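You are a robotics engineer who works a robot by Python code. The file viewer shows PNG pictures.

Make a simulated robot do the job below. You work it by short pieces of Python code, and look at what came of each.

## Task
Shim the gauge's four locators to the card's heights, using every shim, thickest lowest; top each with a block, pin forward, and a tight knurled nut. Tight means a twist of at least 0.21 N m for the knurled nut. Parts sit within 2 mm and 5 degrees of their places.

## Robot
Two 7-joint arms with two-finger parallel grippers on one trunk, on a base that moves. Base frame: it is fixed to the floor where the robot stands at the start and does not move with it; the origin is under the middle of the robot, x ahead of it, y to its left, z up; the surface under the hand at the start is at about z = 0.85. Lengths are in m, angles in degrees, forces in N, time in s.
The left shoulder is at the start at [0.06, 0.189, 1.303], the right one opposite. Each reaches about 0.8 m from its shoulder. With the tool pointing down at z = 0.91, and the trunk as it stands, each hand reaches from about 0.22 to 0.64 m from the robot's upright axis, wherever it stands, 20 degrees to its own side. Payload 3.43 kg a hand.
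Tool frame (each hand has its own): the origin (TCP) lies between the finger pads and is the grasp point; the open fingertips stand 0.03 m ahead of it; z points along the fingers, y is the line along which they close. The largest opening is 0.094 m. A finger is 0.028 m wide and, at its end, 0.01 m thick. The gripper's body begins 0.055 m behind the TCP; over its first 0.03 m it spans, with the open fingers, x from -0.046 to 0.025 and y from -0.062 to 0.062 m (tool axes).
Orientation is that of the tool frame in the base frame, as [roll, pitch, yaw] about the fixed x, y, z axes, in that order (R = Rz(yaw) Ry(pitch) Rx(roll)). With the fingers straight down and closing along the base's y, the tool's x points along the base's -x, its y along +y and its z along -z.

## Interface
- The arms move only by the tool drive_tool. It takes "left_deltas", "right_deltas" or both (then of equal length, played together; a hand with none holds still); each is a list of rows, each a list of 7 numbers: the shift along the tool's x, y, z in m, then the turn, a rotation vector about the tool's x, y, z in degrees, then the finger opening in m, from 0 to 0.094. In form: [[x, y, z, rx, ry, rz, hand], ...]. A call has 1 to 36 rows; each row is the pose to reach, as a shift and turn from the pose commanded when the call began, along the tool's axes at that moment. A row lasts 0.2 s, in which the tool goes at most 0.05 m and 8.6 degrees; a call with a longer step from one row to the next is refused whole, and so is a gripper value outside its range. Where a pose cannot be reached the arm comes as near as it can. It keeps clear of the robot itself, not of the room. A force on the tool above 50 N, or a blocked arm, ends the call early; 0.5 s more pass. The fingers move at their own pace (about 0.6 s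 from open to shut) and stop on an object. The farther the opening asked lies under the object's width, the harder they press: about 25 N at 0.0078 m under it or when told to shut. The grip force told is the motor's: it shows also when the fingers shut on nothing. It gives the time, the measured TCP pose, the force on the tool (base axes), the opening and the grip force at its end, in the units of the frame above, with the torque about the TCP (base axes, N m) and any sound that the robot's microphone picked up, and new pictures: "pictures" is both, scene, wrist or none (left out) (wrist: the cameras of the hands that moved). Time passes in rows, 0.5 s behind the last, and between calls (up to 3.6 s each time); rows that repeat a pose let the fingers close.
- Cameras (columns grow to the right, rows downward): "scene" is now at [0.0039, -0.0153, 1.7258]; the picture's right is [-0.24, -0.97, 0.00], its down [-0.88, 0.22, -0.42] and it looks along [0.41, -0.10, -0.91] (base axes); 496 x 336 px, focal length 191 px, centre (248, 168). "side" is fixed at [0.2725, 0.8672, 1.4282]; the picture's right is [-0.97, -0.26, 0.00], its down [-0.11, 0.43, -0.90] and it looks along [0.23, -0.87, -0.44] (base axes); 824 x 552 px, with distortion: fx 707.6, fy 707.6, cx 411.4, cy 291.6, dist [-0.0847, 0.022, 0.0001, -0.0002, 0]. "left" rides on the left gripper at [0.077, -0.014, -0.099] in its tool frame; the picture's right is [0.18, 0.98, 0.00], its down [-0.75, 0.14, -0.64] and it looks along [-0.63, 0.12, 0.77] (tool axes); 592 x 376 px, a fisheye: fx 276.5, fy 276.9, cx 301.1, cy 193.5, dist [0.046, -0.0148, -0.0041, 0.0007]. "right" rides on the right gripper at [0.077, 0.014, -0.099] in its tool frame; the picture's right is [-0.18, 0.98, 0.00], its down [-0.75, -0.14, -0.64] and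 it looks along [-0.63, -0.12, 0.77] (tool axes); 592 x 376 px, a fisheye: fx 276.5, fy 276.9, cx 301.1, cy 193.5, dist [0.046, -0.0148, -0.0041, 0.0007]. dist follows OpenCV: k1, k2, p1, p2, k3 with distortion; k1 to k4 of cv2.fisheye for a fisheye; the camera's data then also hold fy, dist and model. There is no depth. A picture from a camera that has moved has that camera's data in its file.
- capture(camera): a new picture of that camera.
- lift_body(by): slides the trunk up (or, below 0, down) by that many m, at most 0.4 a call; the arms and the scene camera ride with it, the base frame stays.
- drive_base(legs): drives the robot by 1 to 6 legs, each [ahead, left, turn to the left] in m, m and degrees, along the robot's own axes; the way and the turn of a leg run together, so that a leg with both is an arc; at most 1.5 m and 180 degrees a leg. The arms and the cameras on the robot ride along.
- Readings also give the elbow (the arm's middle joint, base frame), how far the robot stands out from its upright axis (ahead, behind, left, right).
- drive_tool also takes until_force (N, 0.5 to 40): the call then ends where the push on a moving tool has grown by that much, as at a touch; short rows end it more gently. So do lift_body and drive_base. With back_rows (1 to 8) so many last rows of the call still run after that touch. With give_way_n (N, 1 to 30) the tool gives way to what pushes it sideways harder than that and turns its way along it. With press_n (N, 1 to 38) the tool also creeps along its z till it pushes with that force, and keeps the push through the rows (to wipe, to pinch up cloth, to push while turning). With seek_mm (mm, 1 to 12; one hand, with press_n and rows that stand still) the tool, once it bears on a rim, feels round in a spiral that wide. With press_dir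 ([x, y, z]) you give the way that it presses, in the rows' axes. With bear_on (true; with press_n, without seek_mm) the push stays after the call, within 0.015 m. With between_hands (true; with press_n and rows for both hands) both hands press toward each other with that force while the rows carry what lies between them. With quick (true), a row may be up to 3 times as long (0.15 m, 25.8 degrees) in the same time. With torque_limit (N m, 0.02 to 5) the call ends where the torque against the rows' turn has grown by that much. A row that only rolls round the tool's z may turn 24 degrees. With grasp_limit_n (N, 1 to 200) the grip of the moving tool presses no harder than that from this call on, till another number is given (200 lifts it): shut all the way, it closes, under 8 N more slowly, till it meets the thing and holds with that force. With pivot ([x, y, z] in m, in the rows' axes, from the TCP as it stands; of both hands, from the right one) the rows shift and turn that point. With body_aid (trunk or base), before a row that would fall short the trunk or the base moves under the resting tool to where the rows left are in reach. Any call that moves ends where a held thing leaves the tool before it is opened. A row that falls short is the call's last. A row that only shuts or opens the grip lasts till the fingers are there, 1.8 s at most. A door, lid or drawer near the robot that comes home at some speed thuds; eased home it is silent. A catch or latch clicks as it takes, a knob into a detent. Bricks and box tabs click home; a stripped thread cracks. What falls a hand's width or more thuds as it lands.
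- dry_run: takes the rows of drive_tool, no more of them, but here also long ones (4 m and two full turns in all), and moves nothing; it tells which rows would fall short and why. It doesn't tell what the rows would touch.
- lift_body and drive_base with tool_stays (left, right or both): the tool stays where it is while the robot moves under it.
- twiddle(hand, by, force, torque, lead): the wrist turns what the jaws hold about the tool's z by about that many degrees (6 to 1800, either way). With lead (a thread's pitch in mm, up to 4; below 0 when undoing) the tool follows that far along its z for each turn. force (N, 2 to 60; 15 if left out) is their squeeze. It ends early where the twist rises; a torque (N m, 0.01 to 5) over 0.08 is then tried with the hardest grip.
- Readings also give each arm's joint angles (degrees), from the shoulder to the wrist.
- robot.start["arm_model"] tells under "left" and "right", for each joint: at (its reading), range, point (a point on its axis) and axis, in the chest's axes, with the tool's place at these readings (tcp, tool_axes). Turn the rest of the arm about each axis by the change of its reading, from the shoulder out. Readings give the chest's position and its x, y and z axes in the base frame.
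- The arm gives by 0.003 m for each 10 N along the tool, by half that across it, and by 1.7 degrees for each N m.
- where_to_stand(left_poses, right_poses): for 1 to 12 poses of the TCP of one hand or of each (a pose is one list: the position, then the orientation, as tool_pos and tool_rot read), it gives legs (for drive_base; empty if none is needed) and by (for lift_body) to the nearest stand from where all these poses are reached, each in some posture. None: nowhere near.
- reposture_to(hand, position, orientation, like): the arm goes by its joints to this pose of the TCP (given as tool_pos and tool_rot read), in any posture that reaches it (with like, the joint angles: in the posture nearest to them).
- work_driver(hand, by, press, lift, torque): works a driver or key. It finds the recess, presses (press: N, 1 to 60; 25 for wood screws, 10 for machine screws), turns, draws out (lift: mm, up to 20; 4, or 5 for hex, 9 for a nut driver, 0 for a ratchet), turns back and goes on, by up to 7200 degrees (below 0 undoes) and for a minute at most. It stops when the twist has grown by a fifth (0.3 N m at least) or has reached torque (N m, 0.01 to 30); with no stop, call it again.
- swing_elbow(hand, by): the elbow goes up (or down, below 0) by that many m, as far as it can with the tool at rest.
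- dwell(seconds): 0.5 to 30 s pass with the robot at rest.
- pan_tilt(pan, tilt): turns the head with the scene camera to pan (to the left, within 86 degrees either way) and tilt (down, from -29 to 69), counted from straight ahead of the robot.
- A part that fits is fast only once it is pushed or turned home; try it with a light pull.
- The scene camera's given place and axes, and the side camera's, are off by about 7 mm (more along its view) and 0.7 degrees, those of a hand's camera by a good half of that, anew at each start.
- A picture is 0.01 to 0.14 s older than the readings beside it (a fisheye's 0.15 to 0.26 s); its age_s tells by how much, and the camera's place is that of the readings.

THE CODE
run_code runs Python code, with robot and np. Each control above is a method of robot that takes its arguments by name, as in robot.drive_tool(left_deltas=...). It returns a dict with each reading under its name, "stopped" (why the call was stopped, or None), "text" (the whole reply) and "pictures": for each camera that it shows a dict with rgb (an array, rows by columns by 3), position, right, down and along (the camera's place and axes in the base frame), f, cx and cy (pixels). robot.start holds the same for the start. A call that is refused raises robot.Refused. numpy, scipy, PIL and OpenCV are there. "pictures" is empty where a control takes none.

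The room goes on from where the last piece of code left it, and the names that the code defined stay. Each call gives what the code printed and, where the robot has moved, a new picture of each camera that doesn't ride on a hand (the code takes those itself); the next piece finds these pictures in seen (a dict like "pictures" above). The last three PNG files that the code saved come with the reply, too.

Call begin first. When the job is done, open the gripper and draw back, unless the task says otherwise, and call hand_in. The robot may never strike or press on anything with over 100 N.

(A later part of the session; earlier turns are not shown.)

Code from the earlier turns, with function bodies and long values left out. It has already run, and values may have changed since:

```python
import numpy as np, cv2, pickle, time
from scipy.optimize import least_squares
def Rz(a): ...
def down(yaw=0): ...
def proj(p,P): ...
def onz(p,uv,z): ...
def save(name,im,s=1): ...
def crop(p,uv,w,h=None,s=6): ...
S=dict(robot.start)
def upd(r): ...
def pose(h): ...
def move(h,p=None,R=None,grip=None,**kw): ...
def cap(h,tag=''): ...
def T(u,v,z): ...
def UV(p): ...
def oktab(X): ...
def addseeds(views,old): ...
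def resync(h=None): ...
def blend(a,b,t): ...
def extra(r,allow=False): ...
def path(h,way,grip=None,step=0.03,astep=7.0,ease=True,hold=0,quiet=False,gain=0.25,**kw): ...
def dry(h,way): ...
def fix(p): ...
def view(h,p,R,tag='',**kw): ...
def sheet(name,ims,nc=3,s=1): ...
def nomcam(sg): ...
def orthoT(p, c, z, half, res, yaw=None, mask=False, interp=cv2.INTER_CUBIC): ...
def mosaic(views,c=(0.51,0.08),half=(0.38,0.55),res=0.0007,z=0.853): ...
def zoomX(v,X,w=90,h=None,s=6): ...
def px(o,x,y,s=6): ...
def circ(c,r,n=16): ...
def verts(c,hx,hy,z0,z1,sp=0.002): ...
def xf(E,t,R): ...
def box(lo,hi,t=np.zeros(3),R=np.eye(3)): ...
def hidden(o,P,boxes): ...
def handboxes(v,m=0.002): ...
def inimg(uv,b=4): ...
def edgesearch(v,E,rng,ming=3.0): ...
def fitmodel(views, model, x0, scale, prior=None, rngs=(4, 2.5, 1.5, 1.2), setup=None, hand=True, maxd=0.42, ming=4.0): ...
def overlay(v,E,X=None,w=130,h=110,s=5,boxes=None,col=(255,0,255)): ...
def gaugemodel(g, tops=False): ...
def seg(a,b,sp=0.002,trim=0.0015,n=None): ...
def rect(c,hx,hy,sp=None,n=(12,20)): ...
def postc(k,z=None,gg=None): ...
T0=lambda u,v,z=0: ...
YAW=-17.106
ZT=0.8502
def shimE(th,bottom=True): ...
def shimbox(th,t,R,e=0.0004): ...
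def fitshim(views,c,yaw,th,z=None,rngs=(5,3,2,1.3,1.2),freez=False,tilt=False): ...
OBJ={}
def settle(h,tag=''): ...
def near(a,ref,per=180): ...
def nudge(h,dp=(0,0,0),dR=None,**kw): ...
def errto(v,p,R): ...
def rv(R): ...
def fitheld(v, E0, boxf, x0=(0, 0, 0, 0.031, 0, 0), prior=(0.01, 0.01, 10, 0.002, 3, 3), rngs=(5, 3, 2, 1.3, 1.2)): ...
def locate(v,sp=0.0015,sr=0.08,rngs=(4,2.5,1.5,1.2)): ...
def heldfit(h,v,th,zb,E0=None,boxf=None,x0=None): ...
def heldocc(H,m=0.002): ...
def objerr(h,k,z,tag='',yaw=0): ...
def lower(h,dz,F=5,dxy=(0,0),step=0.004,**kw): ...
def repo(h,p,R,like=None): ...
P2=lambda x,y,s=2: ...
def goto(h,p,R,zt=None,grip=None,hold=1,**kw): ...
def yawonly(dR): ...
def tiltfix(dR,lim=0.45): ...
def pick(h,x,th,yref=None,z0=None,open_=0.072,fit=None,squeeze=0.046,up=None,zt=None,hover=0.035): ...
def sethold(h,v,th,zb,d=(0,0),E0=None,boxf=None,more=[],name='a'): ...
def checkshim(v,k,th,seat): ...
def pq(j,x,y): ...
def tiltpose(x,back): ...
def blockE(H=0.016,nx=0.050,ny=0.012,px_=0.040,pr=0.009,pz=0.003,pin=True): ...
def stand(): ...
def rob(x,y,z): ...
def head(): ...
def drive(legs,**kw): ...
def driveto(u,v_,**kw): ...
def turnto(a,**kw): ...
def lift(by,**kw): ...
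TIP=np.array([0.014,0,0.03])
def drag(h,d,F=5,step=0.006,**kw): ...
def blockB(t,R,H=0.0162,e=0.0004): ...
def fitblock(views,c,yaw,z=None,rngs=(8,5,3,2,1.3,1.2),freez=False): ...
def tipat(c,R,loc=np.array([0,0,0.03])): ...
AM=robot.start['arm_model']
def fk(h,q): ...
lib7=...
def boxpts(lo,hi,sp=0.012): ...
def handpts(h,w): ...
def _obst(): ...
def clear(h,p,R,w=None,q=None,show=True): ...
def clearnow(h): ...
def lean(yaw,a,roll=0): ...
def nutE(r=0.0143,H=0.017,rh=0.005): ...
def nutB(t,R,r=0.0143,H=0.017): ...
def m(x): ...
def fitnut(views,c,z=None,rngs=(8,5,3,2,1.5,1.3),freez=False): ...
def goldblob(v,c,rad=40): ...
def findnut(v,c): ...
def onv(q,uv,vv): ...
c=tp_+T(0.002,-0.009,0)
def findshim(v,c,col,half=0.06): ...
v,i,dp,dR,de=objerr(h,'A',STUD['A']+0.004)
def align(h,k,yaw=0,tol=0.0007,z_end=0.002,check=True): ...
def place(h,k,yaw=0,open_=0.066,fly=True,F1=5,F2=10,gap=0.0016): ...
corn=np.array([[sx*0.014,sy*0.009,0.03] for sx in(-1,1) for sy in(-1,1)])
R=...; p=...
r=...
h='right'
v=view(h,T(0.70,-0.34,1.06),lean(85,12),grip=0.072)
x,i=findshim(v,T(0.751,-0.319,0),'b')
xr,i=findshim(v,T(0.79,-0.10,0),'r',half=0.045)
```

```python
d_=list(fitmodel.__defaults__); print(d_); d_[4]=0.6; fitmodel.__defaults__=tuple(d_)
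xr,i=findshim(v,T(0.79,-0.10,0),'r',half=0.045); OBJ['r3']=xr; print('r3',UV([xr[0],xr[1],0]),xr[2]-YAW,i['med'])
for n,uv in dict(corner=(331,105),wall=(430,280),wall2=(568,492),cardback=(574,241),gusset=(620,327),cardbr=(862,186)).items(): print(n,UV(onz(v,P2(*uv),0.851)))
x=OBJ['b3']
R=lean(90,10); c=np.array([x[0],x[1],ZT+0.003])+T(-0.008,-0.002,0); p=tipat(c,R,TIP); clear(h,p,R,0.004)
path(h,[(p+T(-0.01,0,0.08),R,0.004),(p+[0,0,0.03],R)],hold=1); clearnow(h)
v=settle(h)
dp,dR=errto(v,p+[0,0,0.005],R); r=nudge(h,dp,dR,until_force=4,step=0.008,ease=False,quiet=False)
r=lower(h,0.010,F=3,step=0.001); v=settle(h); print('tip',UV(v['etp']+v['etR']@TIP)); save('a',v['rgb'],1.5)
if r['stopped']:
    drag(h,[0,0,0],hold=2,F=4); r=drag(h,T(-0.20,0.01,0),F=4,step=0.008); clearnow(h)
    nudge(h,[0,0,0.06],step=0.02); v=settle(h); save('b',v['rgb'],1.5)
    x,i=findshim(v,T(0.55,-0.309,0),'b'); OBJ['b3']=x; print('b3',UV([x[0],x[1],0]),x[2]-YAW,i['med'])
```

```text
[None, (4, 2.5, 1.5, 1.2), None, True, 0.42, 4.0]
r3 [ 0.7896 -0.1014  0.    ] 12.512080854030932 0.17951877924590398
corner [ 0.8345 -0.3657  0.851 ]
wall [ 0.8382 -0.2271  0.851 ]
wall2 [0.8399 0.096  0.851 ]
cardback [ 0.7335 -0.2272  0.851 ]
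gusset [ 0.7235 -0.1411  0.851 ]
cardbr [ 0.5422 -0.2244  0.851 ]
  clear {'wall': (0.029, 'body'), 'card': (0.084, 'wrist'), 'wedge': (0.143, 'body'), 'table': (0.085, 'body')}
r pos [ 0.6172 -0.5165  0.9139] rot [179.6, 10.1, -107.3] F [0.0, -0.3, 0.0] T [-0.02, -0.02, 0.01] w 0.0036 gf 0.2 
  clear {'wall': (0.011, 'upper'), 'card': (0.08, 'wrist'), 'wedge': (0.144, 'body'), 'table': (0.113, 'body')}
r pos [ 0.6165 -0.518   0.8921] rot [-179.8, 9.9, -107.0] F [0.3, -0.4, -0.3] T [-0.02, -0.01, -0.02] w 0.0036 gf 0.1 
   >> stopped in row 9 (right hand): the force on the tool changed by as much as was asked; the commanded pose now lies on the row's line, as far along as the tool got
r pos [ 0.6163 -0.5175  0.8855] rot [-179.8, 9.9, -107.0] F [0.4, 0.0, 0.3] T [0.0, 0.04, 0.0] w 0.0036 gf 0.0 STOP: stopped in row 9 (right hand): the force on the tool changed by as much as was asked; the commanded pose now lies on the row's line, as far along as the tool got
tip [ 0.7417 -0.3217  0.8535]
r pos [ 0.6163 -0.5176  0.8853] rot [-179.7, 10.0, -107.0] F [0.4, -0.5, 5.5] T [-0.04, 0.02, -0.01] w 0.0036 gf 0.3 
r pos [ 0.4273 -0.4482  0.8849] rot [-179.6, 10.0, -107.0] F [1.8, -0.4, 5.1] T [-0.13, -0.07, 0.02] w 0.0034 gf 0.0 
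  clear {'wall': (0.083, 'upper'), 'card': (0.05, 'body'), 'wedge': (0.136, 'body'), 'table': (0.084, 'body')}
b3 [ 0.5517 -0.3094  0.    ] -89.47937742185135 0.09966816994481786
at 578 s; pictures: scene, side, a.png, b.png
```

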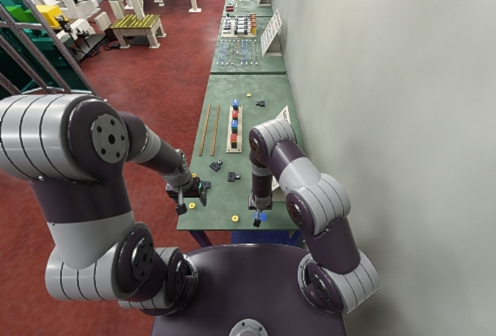

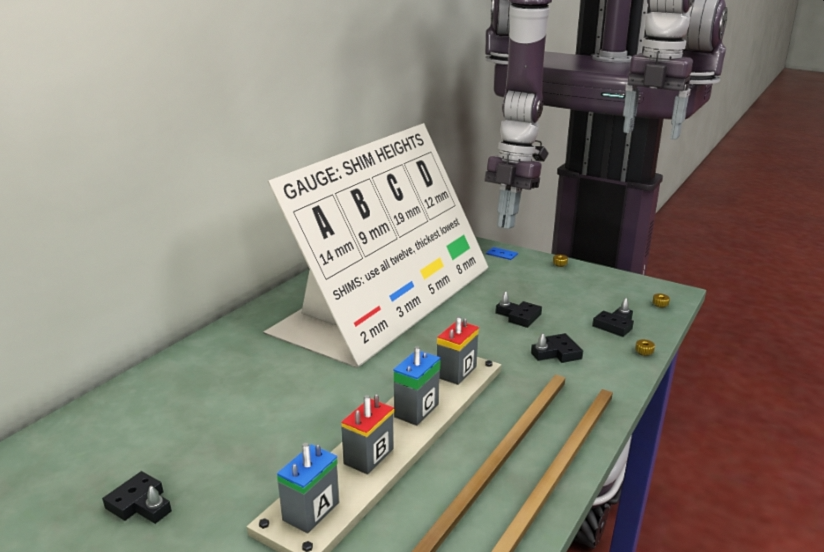

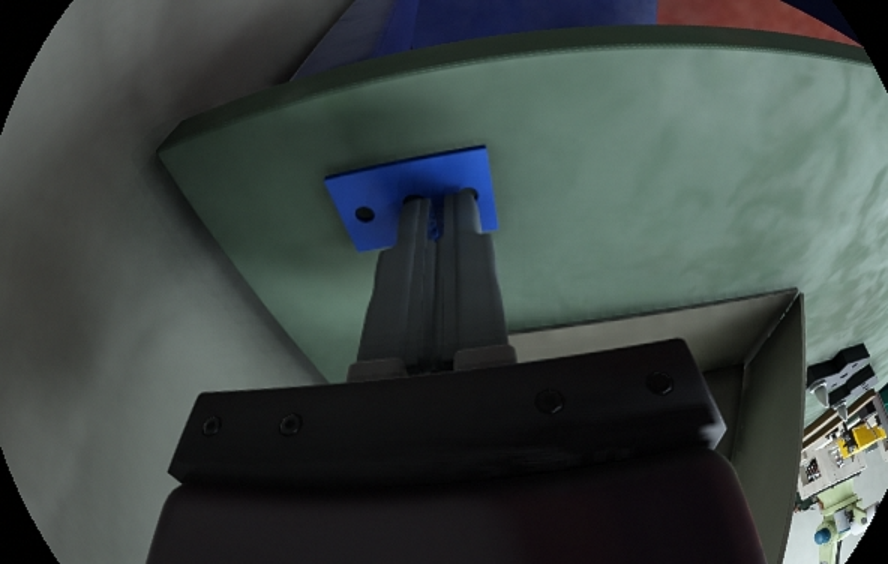

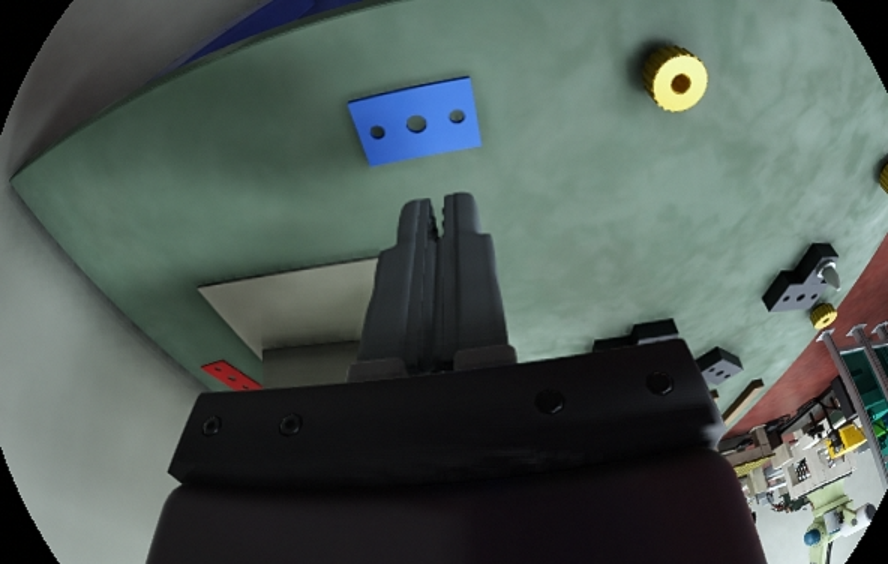

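```python
move(h,T(0.60,-0.35,1.05),lean(85,10),quiet=True)
r=driveto(0.47,-0.77)
src=lib7.split('def _obst():')[1].split('WEDGE=')[0].replace('-0.135','-0.142').replace('0.735','0.728').replace('-0.225','-0.229'); exec('def _obst():'+src); WEDGE=(0.669,1.067); OBST=_obst()
CP=T(0.7873,-0.1193,ZT+0.002)
res_=[]
for yw in (56,60,63,66,70):
  for a in (40,43,46,49):
    for sp in (-35,-45,-52,-60,-70):
        R=lean(yw,a)@Rz(-sp); lo=corn[np.argmin((corn@R.T)[:,2])]
        p=tipat(CP,R,lo); o=clear('right',p,R,0.002,show=False)
        res_.append((min(v_[0] for v_ in o.values()),yw,a,sp,o,lo))
res_.sort(key=lambda t:-t[0])
for t in res_[:6]: print(t)
_,yw,a,sp,_,LO=res_[0]; R3=lean(yw,a)@Rz(-sp); p3=tipat(CP,R3,LO); print(UV(R3.T[0]),UV(R3.T[1]),UV(R3.T[2]))
for dv,du,dz in ((0,0,0.012),(-0.03,0,0.012),(-0.06,0,0.012),(-0.10,0,0.015),(-0.14,-0.01,0.02),(-0.18,-0.03,0.04)): clear(h,p3+T(du,dv,dz),R3,0.002)
dry(h,[(T(0.70,-0.34,0.97),R3),(p3+T(-0.01,-0.14,0.02),R3),(p3+T(0,-0.06,0.012),R3),(p3,R3)])
```

```text
stand [ 0.4724 -0.7732 90.506 ] stopped None out [0.351, 0.264, 0.262, 0.272] chest z 1.2957
(0.018, 63, 49, -52, {'wall': (0.018, 'body'), 'card': (0.03, 'wrist'), 'wedge': (0.019, 'body'), 'table': (0.021, 'body')}, array([ 0.014, -0.009,  0.03 ]))
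(0.018, 63, 49, -60, {'wall': (0.018, 'body'), 'card': (0.033, 'wrist'), 'wedge': (0.018, 'cam'), 'table': (0.019, 'body')}, array([ 0.014, -0.009,  0.03 ]))
(0.017, 60, 49, -52, {'wall': (0.02, 'fing'), 'card': (0.022, 'wrist'), 'wedge': (0.017, 'body'), 'table': (0.021, 'body')}, array([ 0.014, -0.009,  0.03 ]))
(0.016, 63, 46, -52, {'wall': (0.016, 'body'), 'card': (0.026, 'wrist'), 'wedge': (0.022, 'cam'), 'table': (0.026, 'body')}, array([ 0.014, -0.009,  0.03 ]))
(0.016, 66, 49, -70, {'wall': (0.016, 'body'), 'card': (0.043, 'wrist'), 'wedge': (0.016, 'cam'), 'table': (0.017, 'body')}, array([ 0.014, -0.009,  0.03 ]))
(0.015, 60, 46, -52, {'wall': (0.02, 'body'), 'card': (0.019, 'wrist'), 'wedge': (0.015, 'cam'), 'table': (0.026, 'body')}, array([ 0.014, -0.009,  0.03 ]))
[-0.8855 -0.0021 -0.4646] [-0.3139  0.7401  0.5947] [ 0.3426  0.6725 -0.6561]
  clear {'wall': (0.018, 'body'), 'card': (0.025, 'wrist'), 'wedge': (0.022, 'body'), 'table': (0.033, 'body')}
  clear {'wall': (0.018, 'body'), 'card': (0.041, 'cam'), 'wedge': (0.029, 'body'), 'table': (0.033, 'body')}
  clear {'wall': (0.018, 'body'), 'card': (0.046, 'cam'), 'wedge': (0.05, 'body'), 'table': (0.033, 'body')}
  clear {'wall': (0.018, 'body'), 'card': (0.066, 'cam'), 'wedge': (0.086, 'fing'), 'table': (0.036, 'body')}
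  clear {'wall': (0.028, 'body'), 'card': (0.092, 'cam'), 'wedge': (0.114, 'fing'), 'table': (0.041, 'body')}
  clear {'wall': (0.048, 'body'), 'card': (0.102, 'body'), 'wedge': (0.147, 'fing'), 'table': (0.061, 'body')}
every row is in reach
at 582 s; pictures: scene, side
```

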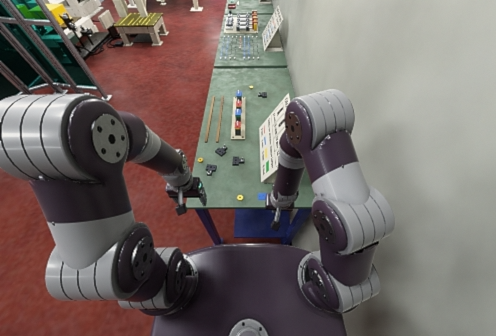

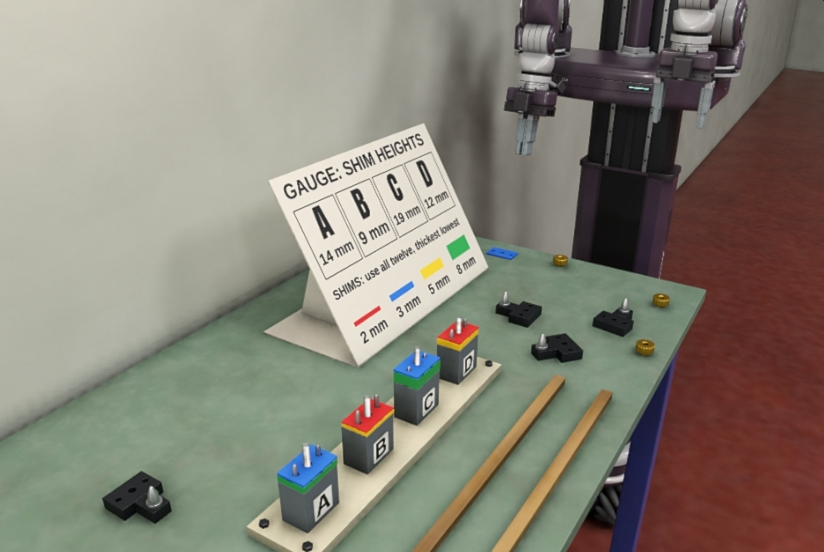

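```python
for q in (T(0.68,-0.33,0.99),T(0.72,-0.31,0.94),p3+T(-0.03,-0.18,0.04),p3+T(-0.008,-0.13,0.02)):
    r=move(h,q,R3,grip=0.002,hold=1,step=0.02); o=clearnow(h); print(S['right_joint angles'])
    if r['stopped'] or r['short'] or min(a[0] for a in o.values())<0.015: break
v=settle(h); save('a',v['rgb'],2)
save('b',cap('scene')['rgb'],2.5)
```

```text
r pos [ 0.5529 -0.5149  0.9887] rot [137.9, 27.7, 163.1] F [0.5, 0.4, -0.1] T [-0.01, -0.01, 0.0] w 0.0038 gf 0.1 
  clear {'wall': (0.104, 'upper'), 'card': (0.09, 'fing'), 'wedge': (0.159, 'fing'), 'table': (0.126, 'body')}
[-11.8, 43.6, 39.8, 109.2, 33.7, -59.2, 61.2]
r pos [ 0.5968 -0.5079  0.938 ] rot [137.8, 27.7, 163.1] F [0.0, 1.1, -0.7] T [0.0, 0.08, -0.02] w 0.0038 gf 0.1 
  clear {'wall': (0.084, 'body'), 'card': (0.078, 'body'), 'wedge': (0.14, 'fing'), 'table': (0.075, 'body')}
[-2.0, 53.9, 39.8, 98.4, 25.3, -59.9, 58.8]
r pos [ 0.6307 -0.5208  0.9232] rot [137.9, 27.7, 163.1] F [0.3, -0.6, 0.3] T [-0.02, -0.01, -0.02] w 0.0038 gf 0.0 
  clear {'wall': (0.048, 'body'), 'card': (0.102, 'body'), 'wedge': (0.146, 'fing'), 'table': (0.061, 'body')}
[6.1, 56.5, 40.4, 95.8, 18.1, -61.2, 57.2]
r pos [ 0.6679 -0.4798  0.9046] rot [137.7, 27.8, 163.2] F [-0.2, 0.9, -0.2] T [-0.02, 0.06, -0.01] w 0.0038 gf 0.0 
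  clear {'wall': (0.025, 'body'), 'card': (0.084, 'cam'), 'wedge': (0.106, 'fing'), 'table': (0.042, 'body')}
[9.4, 63.1, 34.7, 85.5, 17.1, -52.4, 53.3]
at 590 s; pictures: scene, side, a.png, b.png
```

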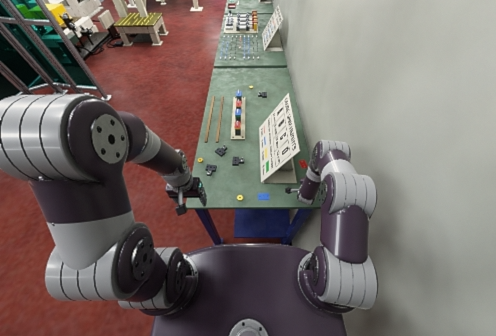

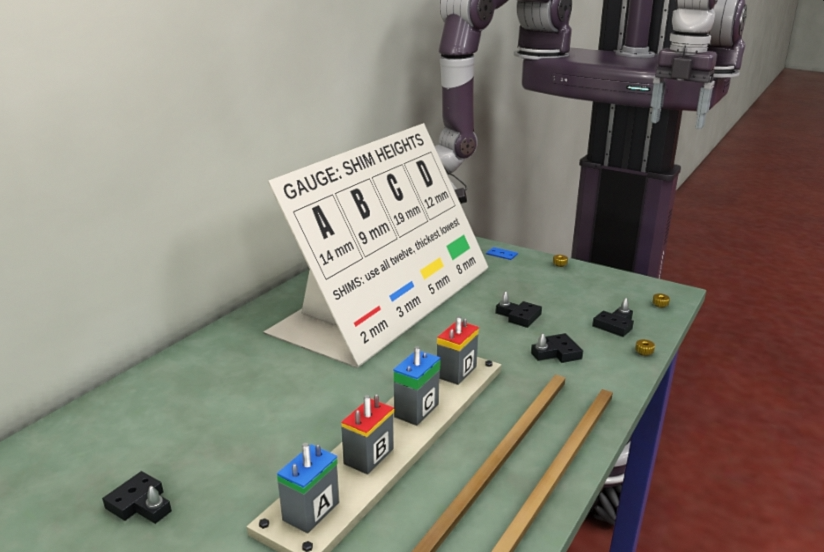

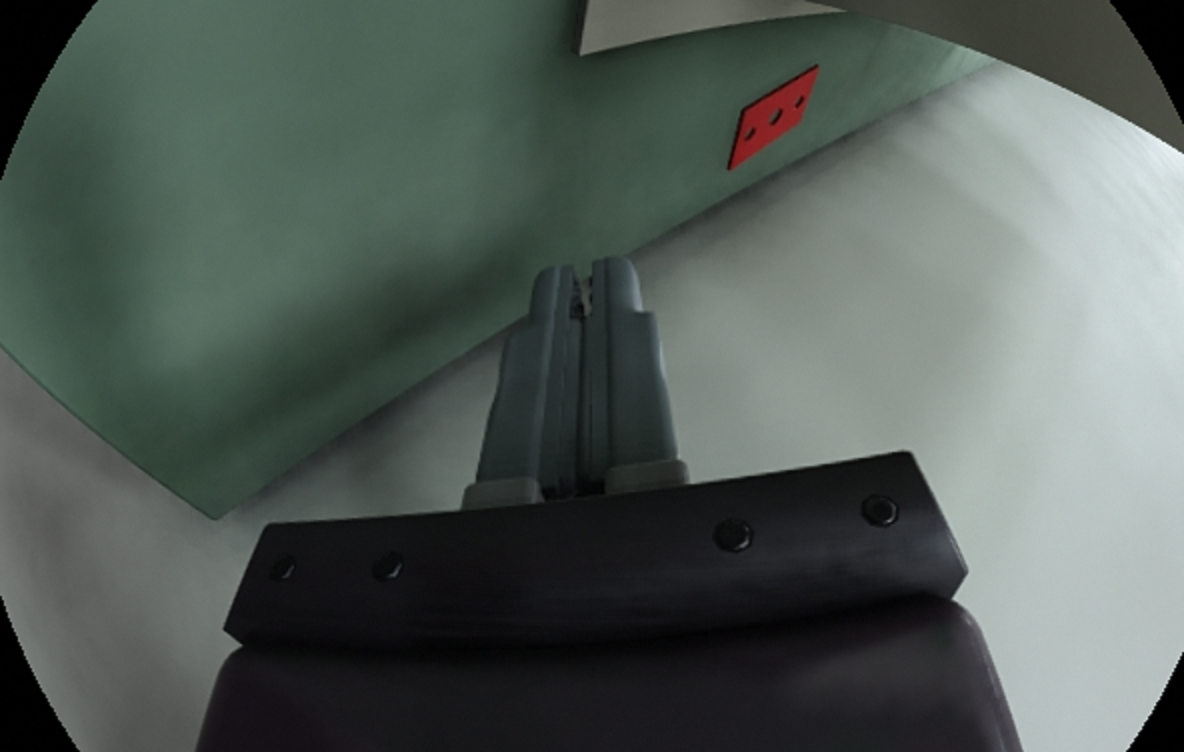

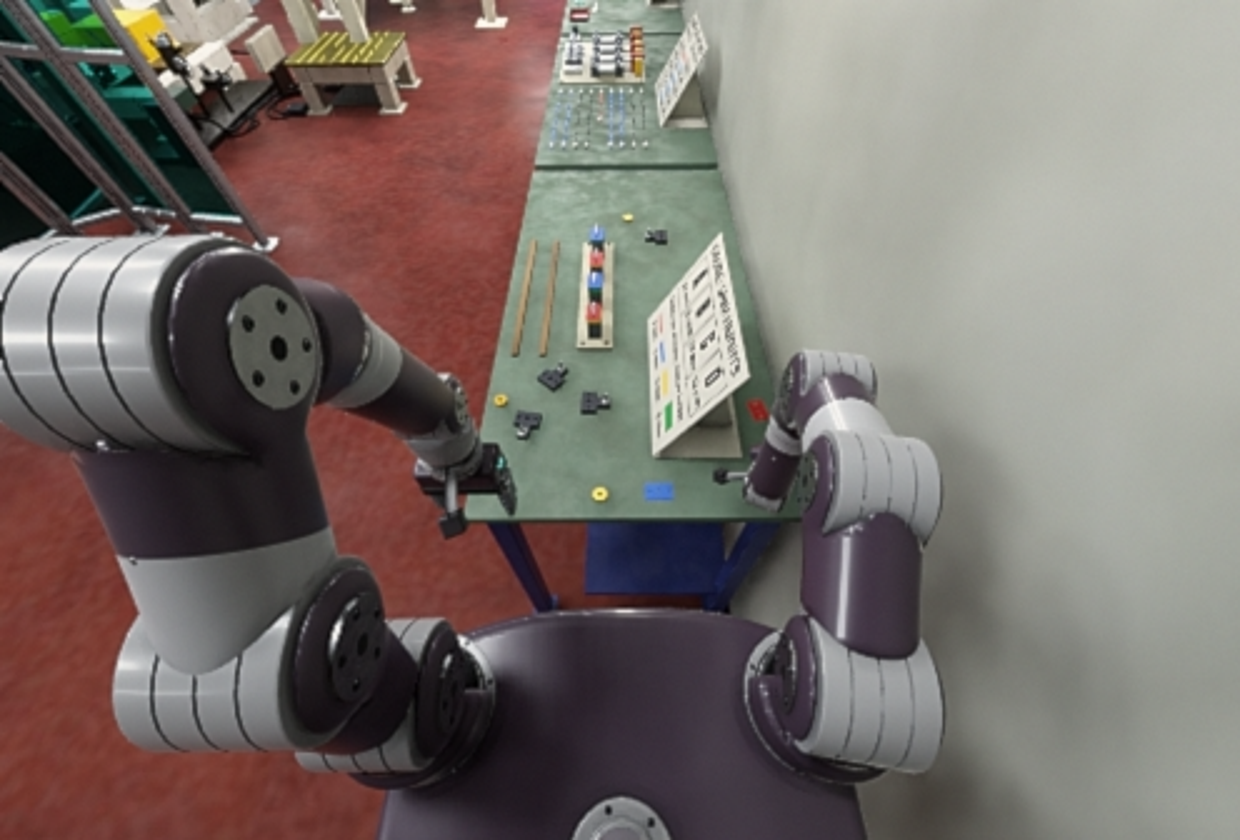

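```python
ok=True
for q in (p3+T(-0.002,-0.07,0.012),p3+T(0,-0.03,0.010),p3+T(0,0,0.007)):
    r=move(h,q,R3,until_force=4,step=0.006,ease=False); o=clearnow(h); print(S['right_joint angles'])
    if r['stopped'] or r['short'] or min(a[0] for a in o.values())<0.012: ok=False; break
v=settle(h); print('tip',UV(v['etp']+v['etR']@LO))
xr=OBJ['r3']; save('a',overlay(v,xf(shimE(0.002),np.r_[xr[:2],ZT],Rz(xr[2])),None,260,180,4))
save('b',cap('scene')['rgb'][100:260,230:400],6)
```

```text
r pos [ 0.6905 -0.4244  0.8957] rot [137.8, 27.8, 163.2] F [0.2, 0.0, 0.2] T [-0.02, -0.02, 0.0] w 0.0038 gf 0.0 
  clear {'wall': (0.019, 'body'), 'card': (0.049, 'cam'), 'wedge': (0.057, 'body'), 'table': (0.033, 'body')}
[8.7, 70.1, 27.6, 74.6, 21.2, -41.9, 48.3]
r pos [ 0.7037 -0.3859  0.8951] rot [137.7, 27.7, 163.0] F [0.0, 0.0, -0.2] T [-0.03, 0.02, 0.0] w 0.0038 gf 0.1 
  clear {'wall': (0.018, 'body'), 'card': (0.041, 'cam'), 'wedge': (0.028, 'body'), 'table': (0.032, 'body')}
[8.2, 75.2, 22.2, 67.1, 25.8, -34.8, 43.2]
r pos [ 0.7136 -0.3579  0.8904] rot [137.9, 27.8, 163.2] F [-0.8, 0.0, -0.8] T [-0.01, -0.01, -0.01] w 0.0038 gf 0.0 
  clear {'wall': (0.017, 'body'), 'card': (0.028, 'wrist'), 'wedge': (0.021, 'body'), 'table': (0.028, 'body')}
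[7.7, 80.8, 17.0, 60.3, 31.3, -29.3, 37.2]
tip [ 0.7883 -0.1197  0.8593]
at 597 s; pictures: scene, side, a.png, b.png
```

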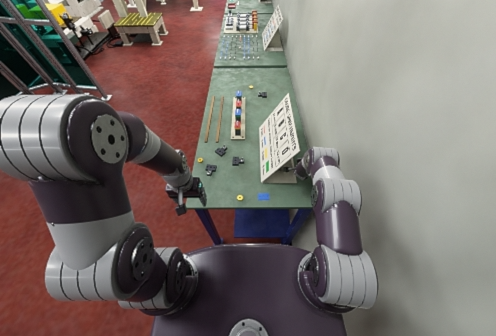

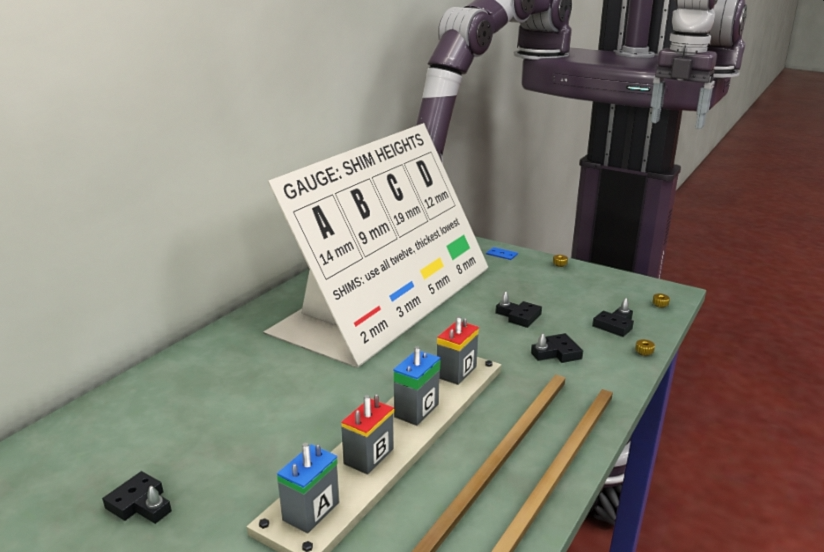

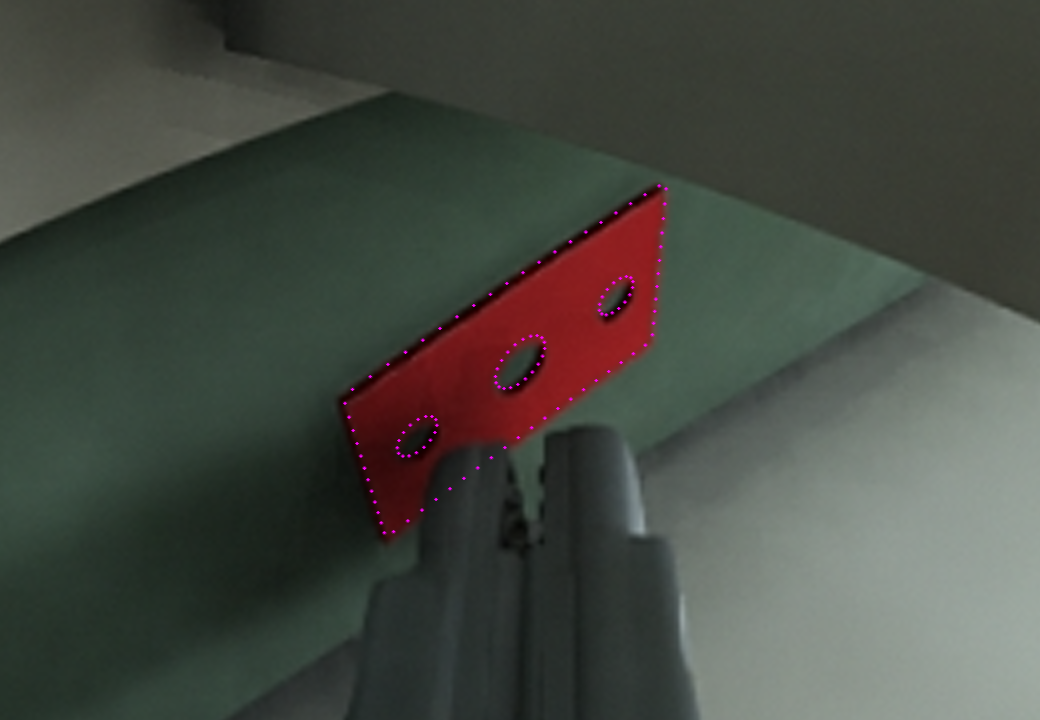

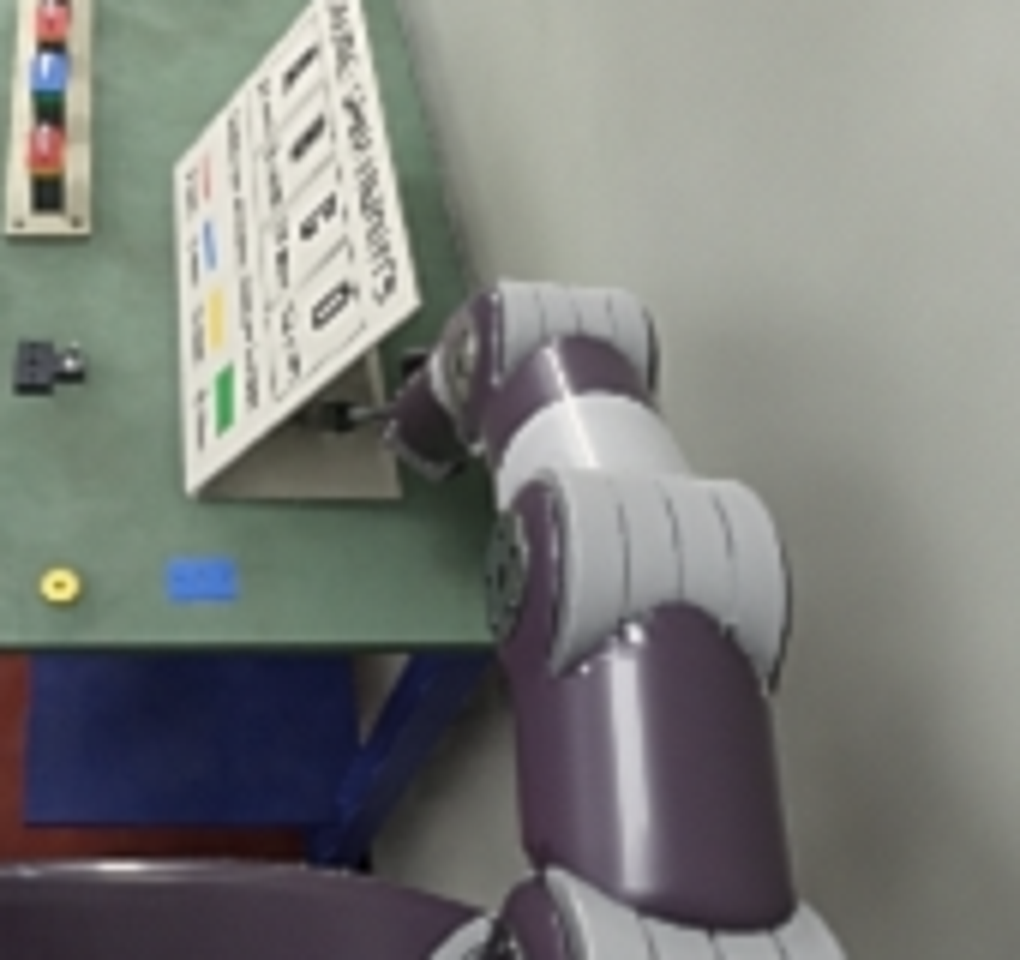

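```python
r=lower(h,0.012,F=3,step=0.001,dxy=T(-0.001,0.002,0)[:2]); v=settle(h); tp_=UV(v['etp']+v['etR']@LO); print('tip',tp_)
save('a',crop(v,proj(v,v['etp']+v['etR']@LO),260,180,3)[0])
if r['stopped'] and tp_[2]<0.854:
    drag(h,[0,0,0],hold=2,F=4); r=drag(h,T(-0.003,-0.05,0),F=4); v=settle(h); clearnow(h)
    save('b',crop(v,proj(v,v['etp']+v['etR']@LO),260,180,3)[0])
```

```text
>> stopped in row 9 (right hand): the force on the tool changed by as much as was asked; the commanded pose now lies on the row's line, as far along as the tool got
r pos [ 0.7124 -0.3574  0.8853] rot [137.6, 27.7, 163.0] F [-0.4, 0.2, 0.8] T [0.01, 0.0, -0.05] w 0.0025 gf 0.0 STOP: stopped in row 9 (right hand): the force on the tool changed by as much as was asked; the commanded pose now lies on the row's line, as far along as the tool got
tip [ 0.7867 -0.1186  0.8538]
r pos [ 0.7135 -0.3572  0.8836] rot [137.7, 27.9, 163.1] F [0.7, -0.5, 3.1] T [0.03, -0.02, 0.01] w 0.0023 gf 0.2 
r pos [ 0.6955 -0.4031  0.8836] rot [137.4, 27.9, 163.1] F [0.0, 1.1, 3.8] T [0.04, -0.03, -0.02] w 0.0022 gf 0.1 
  clear {'wall': (0.021, 'body'), 'card': (0.046, 'cam'), 'wedge': (0.036, 'body'), 'table': (0.021, 'body')}
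at 604 s; pictures: scene, side, a.png, b.png
```

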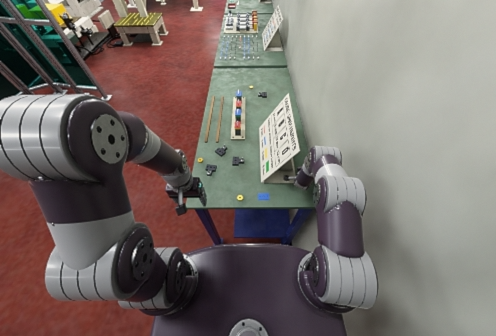

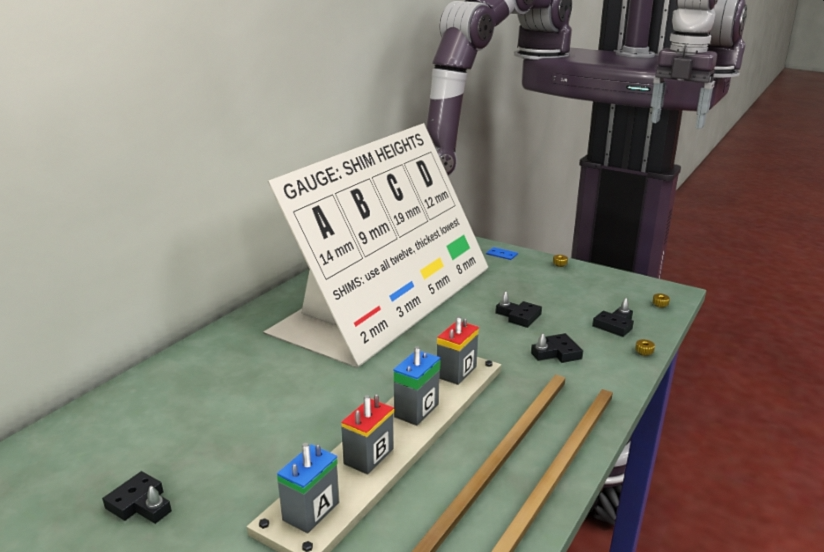

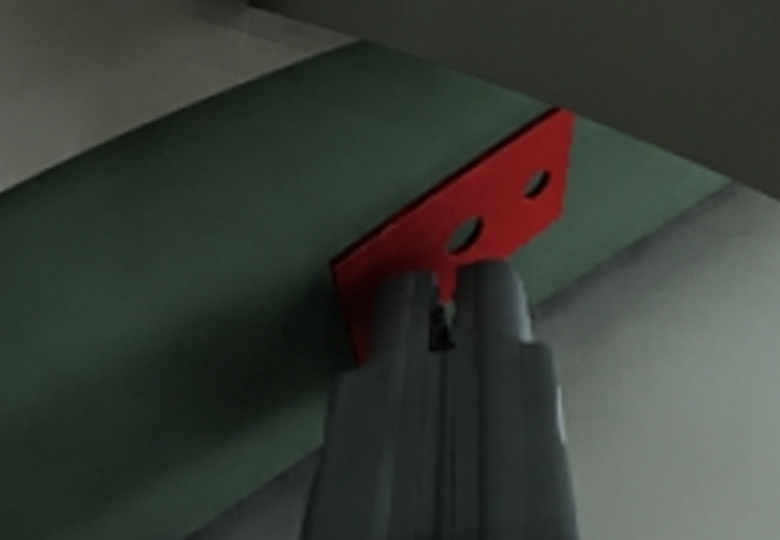

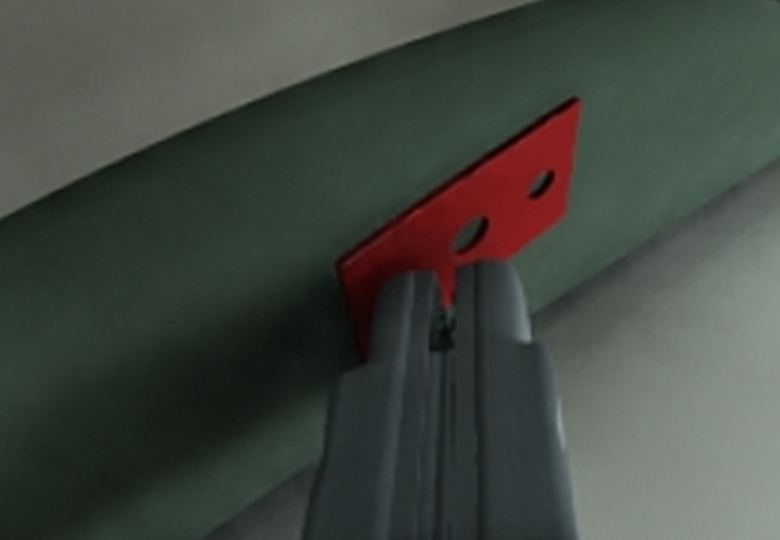

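```python
r=drag(h,T(-0.004,-0.132,0),F=4,step=0.007); v=settle(h); print('tip',UV(v['etp']+v['etR']@LO)); clearnow(h)
save('a',v['rgb'],1.5)
r=drag(h,T(-0.085,-0.004,0),F=4,step=0.007); v=settle(h); tp_=v['etp']+v['etR']@LO; print('tip',UV(tp_)); clearnow(h)
nudge(h,[0,0,0.07],step=0.02)
move(h,T(0.68,-0.34,0.99),lean(90,5),grip=0.072); clearnow(h)
v=settle(h); save('b',v['rgb'],1.5)
xr,i=findshim(v,tp_,'r'); OBJ['r3']=xr; print('r3',UV([xr[0],xr[1],0]),xr[2]-YAW,i['med'])
```

```text
r pos [ 0.6523 -0.5289  0.8838] rot [137.4, 27.7, 163.0] F [-0.1, 1.1, 2.9] T [0.06, -0.01, 0.02] w 0.0022 gf 0.1 
tip [ 0.7794 -0.2998  0.8528]
  clear {'wall': (0.025, 'body'), 'card': (0.132, 'body'), 'wedge': (0.151, 'fing'), 'table': (0.021, 'body')}
r pos [ 0.571  -0.5069  0.8838] rot [137.6, 28.0, 163.0] F [1.2, -1.0, 5.3] T [-0.01, -0.06, -0.01] w 0.002 gf 0.0 
tip [ 0.6961 -0.3039  0.852 ]
  clear {'wall': (0.103, 'upper'), 'card': (0.087, 'body'), 'wedge': (0.146, 'fing'), 'table': (0.021, 'body')}
r pos [ 0.5488 -0.5259  0.9881] rot [179.3, 5.4, -107.3] F [1.1, -0.1, -0.2] T [-0.01, -0.01, -0.01] w 0.0721 gf 0.1 
  clear {'wall': (0.085, 'upper'), 'card': (0.072, 'body'), 'wedge': (0.159, 'body'), 'table': (0.19, 'body')}
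r3 [ 0.697  -0.2833  0.    ] 11.928169882563617 0.18950335387683456
at 620 s; pictures: scene, side, a.png, b.png
```

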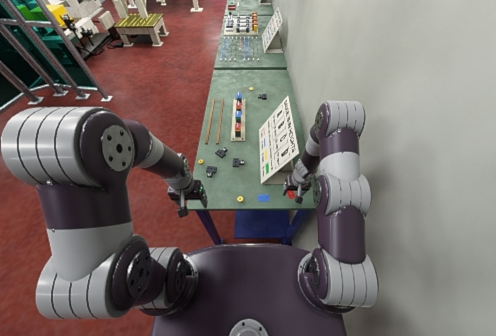

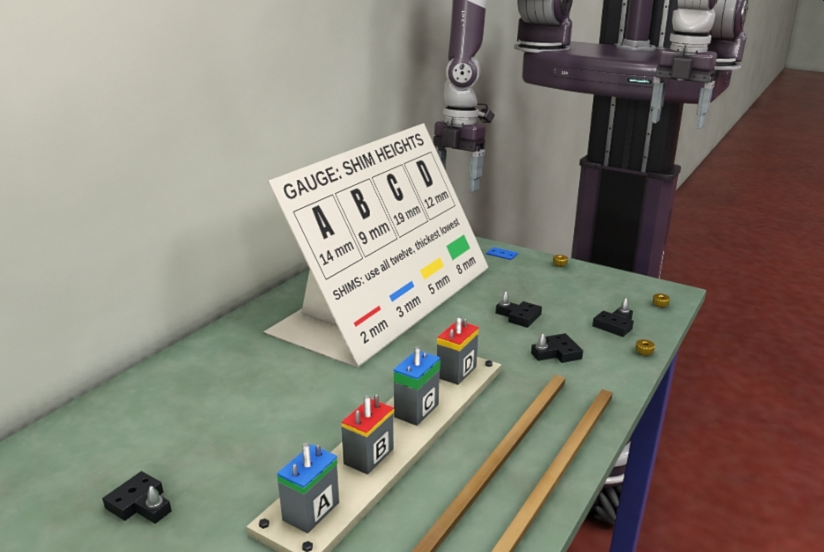

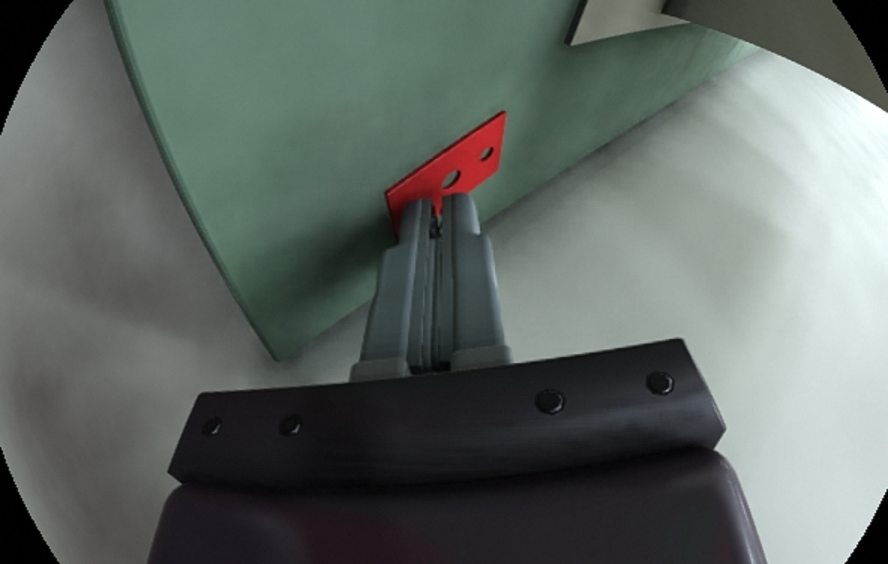

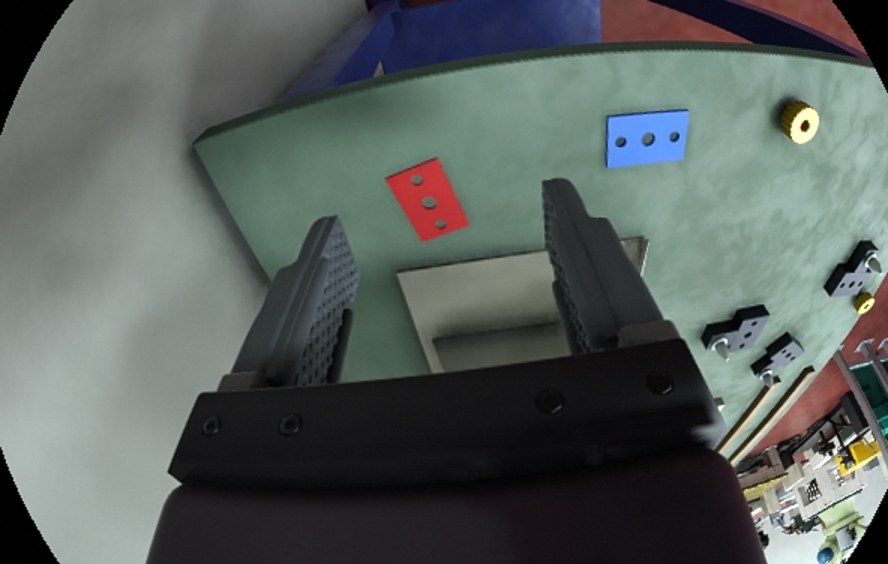

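```python
for z in (0.88,0.915):
  for yw,w in ((12,0.068),(102,0.05)):
    print(z,yw,end=''); clear(h,T(0.697,-0.2833,z),down(YAW+yw),w)
for yw in (12,50,90): print('moved',yw,end=''); clear(h,T(0.70,-0.308,0.88),down(YAW+yw),0.068)
print('b3',end=''); clear('left',T(0.5517,-0.3094,0.88),down(YAW+90),0.072); clear('left',T(0.5517,-0.3094,1.04),down(YAW+90),0.072)
```

```text
0.88 12  clear {'wall': (0.084, 'wrist'), 'card': (0.006, 'wrist'), 'wedge': (0.076, 'body'), 'table': (0.085, 'body')}
0.88 102  clear {'wall': (0.07, 'body'), 'card': (0.006, 'wrist'), 'wedge': (0.09, 'body'), 'table': (0.085, 'body')}
0.915 12  clear {'wall': (0.084, 'wrist'), 'card': (0.002, 'wrist'), 'wedge': (0.077, 'body'), 'table': (0.12, 'body')}
0.915 102  clear {'wall': (0.07, 'body'), 'card': (0.002, 'wrist'), 'wedge': (0.092, 'body'), 'table': (0.12, 'body')}
moved 12  clear {'wall': (0.081, 'wrist'), 'card': (0.03, 'wrist'), 'wedge': (0.1, 'body'), 'table': (0.085, 'body')}
moved 50  clear {'wall': (0.069, 'body'), 'card': (0.03, 'wrist'), 'wedge': (0.107, 'body'), 'table': (0.085, 'body')}
moved 90  clear {'wall': (0.071, 'body'), 'card': (0.03, 'wrist'), 'wedge': (0.118, 'wrist'), 'table': (0.085, 'body')}
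b3  clear {'wall': (0.219, 'body'), 'card': (0.035, 'body'), 'wedge': (0.121, 'body'), 'table': (0.085, 'body')}
  clear {'wall': (0.219, 'body'), 'card': (0.072, 'fing'), 'wedge': (0.152, 'body'), 'table': (0.245, 'body')}
at 620 s; pictures: none, as the robot has not moved
```

```python
R=lean(90,14); c=np.array([xr[0],xr[1],ZT+0.002])+T(0,-0.012,0); p=tipat(c,R,TIP); clear(h,p+[0,0,0.04],R,0.004)
path(h,[(p+T(0,-0.01,0.05),R,0.004),(p+[0,0,0.008],R)],hold=1,step=0.015); clearnow(h)
r=lower(h,0.013,F=3,step=0.001); v=settle(h); print('tip',UV(v['etp']+v['etR']@TIP))
if r['stopped']:
    drag(h,[0,0,0],hold=2,F=4); r=drag(h,T(0.033,-0.022,0),F=4); clearnow(h)
    nudge(h,[0,0,0.05],step=0.02)
    move(h,T(0.73,-0.32,0.96),down(YAW+70),grip=0.072); clearnow(h)
    v=settle(h); xr,i=findshim(v,T(0.73,-0.305,0),'r'); OBJ['r3']=xr; print('r3',UV([xr[0],xr[1],0]),xr[2]-YAW,i['med'])
    move(h,T(0.73,-0.32,0.94),down(xr[2])); clearnow(h); clear(h,np.r_[xr[:2],0.915],down(xr[2]),0.072)
```

```text
clear {'wall': (0.074, 'body'), 'card': (0.044, 'body'), 'wedge': (0.117, 'body'), 'table': (0.122, 'body')}
r pos [ 0.5791 -0.4828  0.8919] rot [179.8, 14.1, -107.1] F [0.1, -0.4, 0.7] T [0.01, 0.0, -0.03] w 0.0046 gf 0.0 
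  clear {'wall': (0.074, 'upper'), 'card': (0.053, 'body'), 'wedge': (0.119, 'body'), 'table': (0.089, 'body')}
   >> stopped in row 10 (right hand): the force on the tool changed by as much as was asked; the commanded pose now lies on the row's line, as far along as the tool got
r pos [ 0.58   -0.4813  0.8836] rot [179.8, 14.1, -107.1] F [0.3, -0.6, -0.6] T [0.02, -0.04, 0.0] w 0.0046 gf 0.0 STOP: stopped in row 10 (right hand): the force on the tool changed by as much as was asked; the commanded pose now lies on the row's line, as far along as the tool got
tip [ 0.6961 -0.2959  0.8516]
r pos [ 0.5798 -0.4819  0.8844] rot [179.8, 14.2, -107.1] F [0.1, -0.2, 5.4] T [-0.07, 0.0, 0.02] w 0.0046 gf 0.0 
r pos [ 0.6024 -0.5135  0.8848] rot [179.7, 14.2, -107.2] F [-0.4, 1.2, 5.5] T [0.03, 0.06, -0.01] w 0.0045 gf 0.1 
  clear {'wall': (0.044, 'body'), 'card': (0.089, 'body'), 'wedge': (0.142, 'body'), 'table': (0.081, 'body')}
   >> right hand out of reach, approached as far as the arm can: row 4 (row 4: the arm can't take that pose from this posture; short by 0.007 m and 7.0 degrees)
r pos [ 0.6061 -0.5162  0.945 ] rot [179.2, 7.9, -116.4] F [1.2, -0.7, -0.4] T [0.02, 0.0, 0.0] w 0.0723 gf 0.1 
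  clear {'wall': (0.037, 'body'), 'card': (0.064, 'body'), 'wedge': (0.134, 'body'), 'table': (0.145, 'body')}
r3 [ 0.7288 -0.3057  0.    ] 12.40531151041123 0.1961629920657567
   >> right hand out of reach, approached as far as the arm can: row 3 (row 3: joint 5, 7 at its end (1 is at the shoulder); short by 0.002 m and 4.0 degrees)
r pos [ 0.6057 -0.518   0.9445] rot [178.1, 6.8, -126.1] F [0.5, 0.5, -1.0] T [-0.02, -0.03, -0.03] w 0.0723 gf 0.1 
  clear {'wall': (0.035, 'body'), 'card': (0.063, 'body'), 'wedge': (0.133, 'body'), 'table': (0.144, 'body')}
  clear {'wall': (0.052, 'body'), 'card': (0.032, 'wrist'), 'wedge': (0.105, 'body'), 'table': (0.12, 'body')}
at 633 s; pictures: scene, side
```

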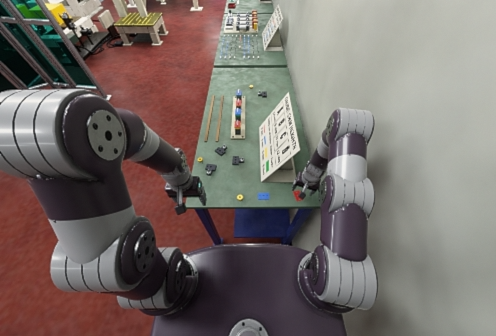

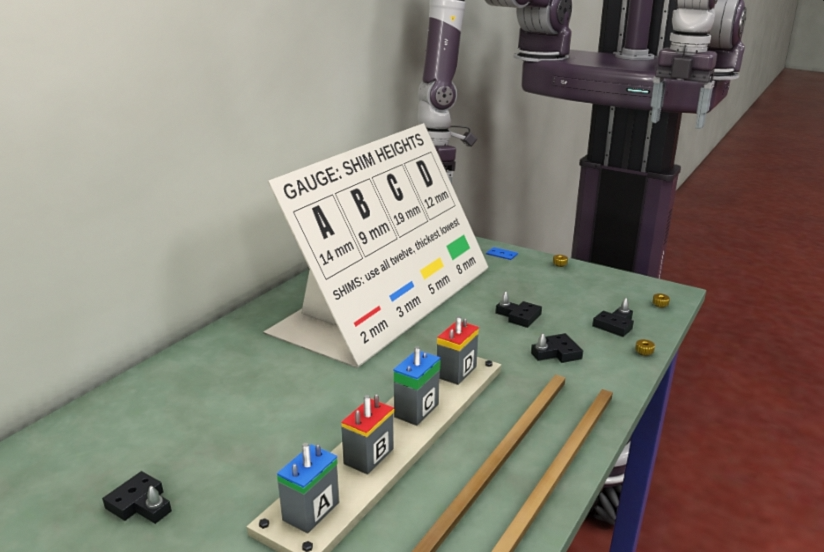

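```python
print(S['right_joint angles'])
r=driveto(0.40,-0.86); r=driveto(0.33,-0.95)
print(UV(pose(h)[0]))
def ik(h,p,R,q0):
    q0=np.array(q0,float); rg=np.array(AM[h]['range'])
    def f(q):
        _,_,t,Rt=fk(h,q); return np.r_[(t-p)*100,rv(Rt@R.T)*0.3,(q-q0)*0.003]
    return least_squares(f,np.clip(q0,rg[:,0]+1,rg[:,1]-1),bounds=(rg[:,0],rg[:,1])).x
pt=rob(0.46,-0.20,1.03); Rt=down(YAW+50)
q1=ik(h,pt,Rt,[0,50,15,80,0,30,40]); q0=np.array(S['right_joint angles']); print(q1.round(0))
for t in np.linspace(0,1,7):
    q=q0+(q1-q0)*t; _,_,a,b=fk(h,q); print(UV(a),end=''); clear(h,a,b,q=q)
```

```text
[11.0, 68.2, -12.7, 115.9, -153.8, -1.7, 162.3]
stand [ 0.4045 -0.8618 90.506 ] stopped None out [0.494, 0.249, 0.267, 0.316] chest z 1.2906
stand [ 0.3302 -0.9489 91.006 ] stopped None out [0.494, 0.251, 0.264, 0.316] chest z 1.2913
[ 0.5855 -0.4908  0.9438]
[ 2. 39. 21. 96. -0. 25. 39.]
[ 0.5841 -0.491   0.9458]  clear {'wall': (0.183, 'body'), 'card': (0.223, 'body'), 'wedge': (0.309, 'body'), 'table': (0.145, 'body')}
[ 0.5877 -0.4632  0.9641]  clear {'wall': (0.183, 'body'), 'card': (0.2, 'fing'), 'wedge': (0.287, 'fing'), 'table': (0.161, 'body')}
[ 0.595  -0.4492  0.9822]  clear {'wall': (0.18, 'body'), 'card': (0.182, 'fing'), 'wedge': (0.269, 'fing'), 'table': (0.176, 'body')}
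[ 0.598  -0.4496  0.9977]  clear {'wall': (0.18, 'fing'), 'card': (0.181, 'fing'), 'wedge': (0.268, 'fing'), 'table': (0.188, 'body')}
[ 0.5893 -0.4609  1.0095]  clear {'wall': (0.19, 'fing'), 'card': (0.194, 'fing'), 'wedge': (0.28, 'fing'), 'table': (0.2, 'body')}
[ 0.5641 -0.4756  1.0189]  clear {'wall': (0.214, 'body'), 'card': (0.216, 'fing'), 'wedge': (0.3, 'body'), 'table': (0.214, 'body')}
[ 0.5221 -0.4855  1.03  ]  clear {'wall': (0.244, 'upper'), 'card': (0.239, 'body'), 'wedge': (0.317, 'body'), 'table': (0.235, 'body')}
at 637 s; pictures: scene, side
```

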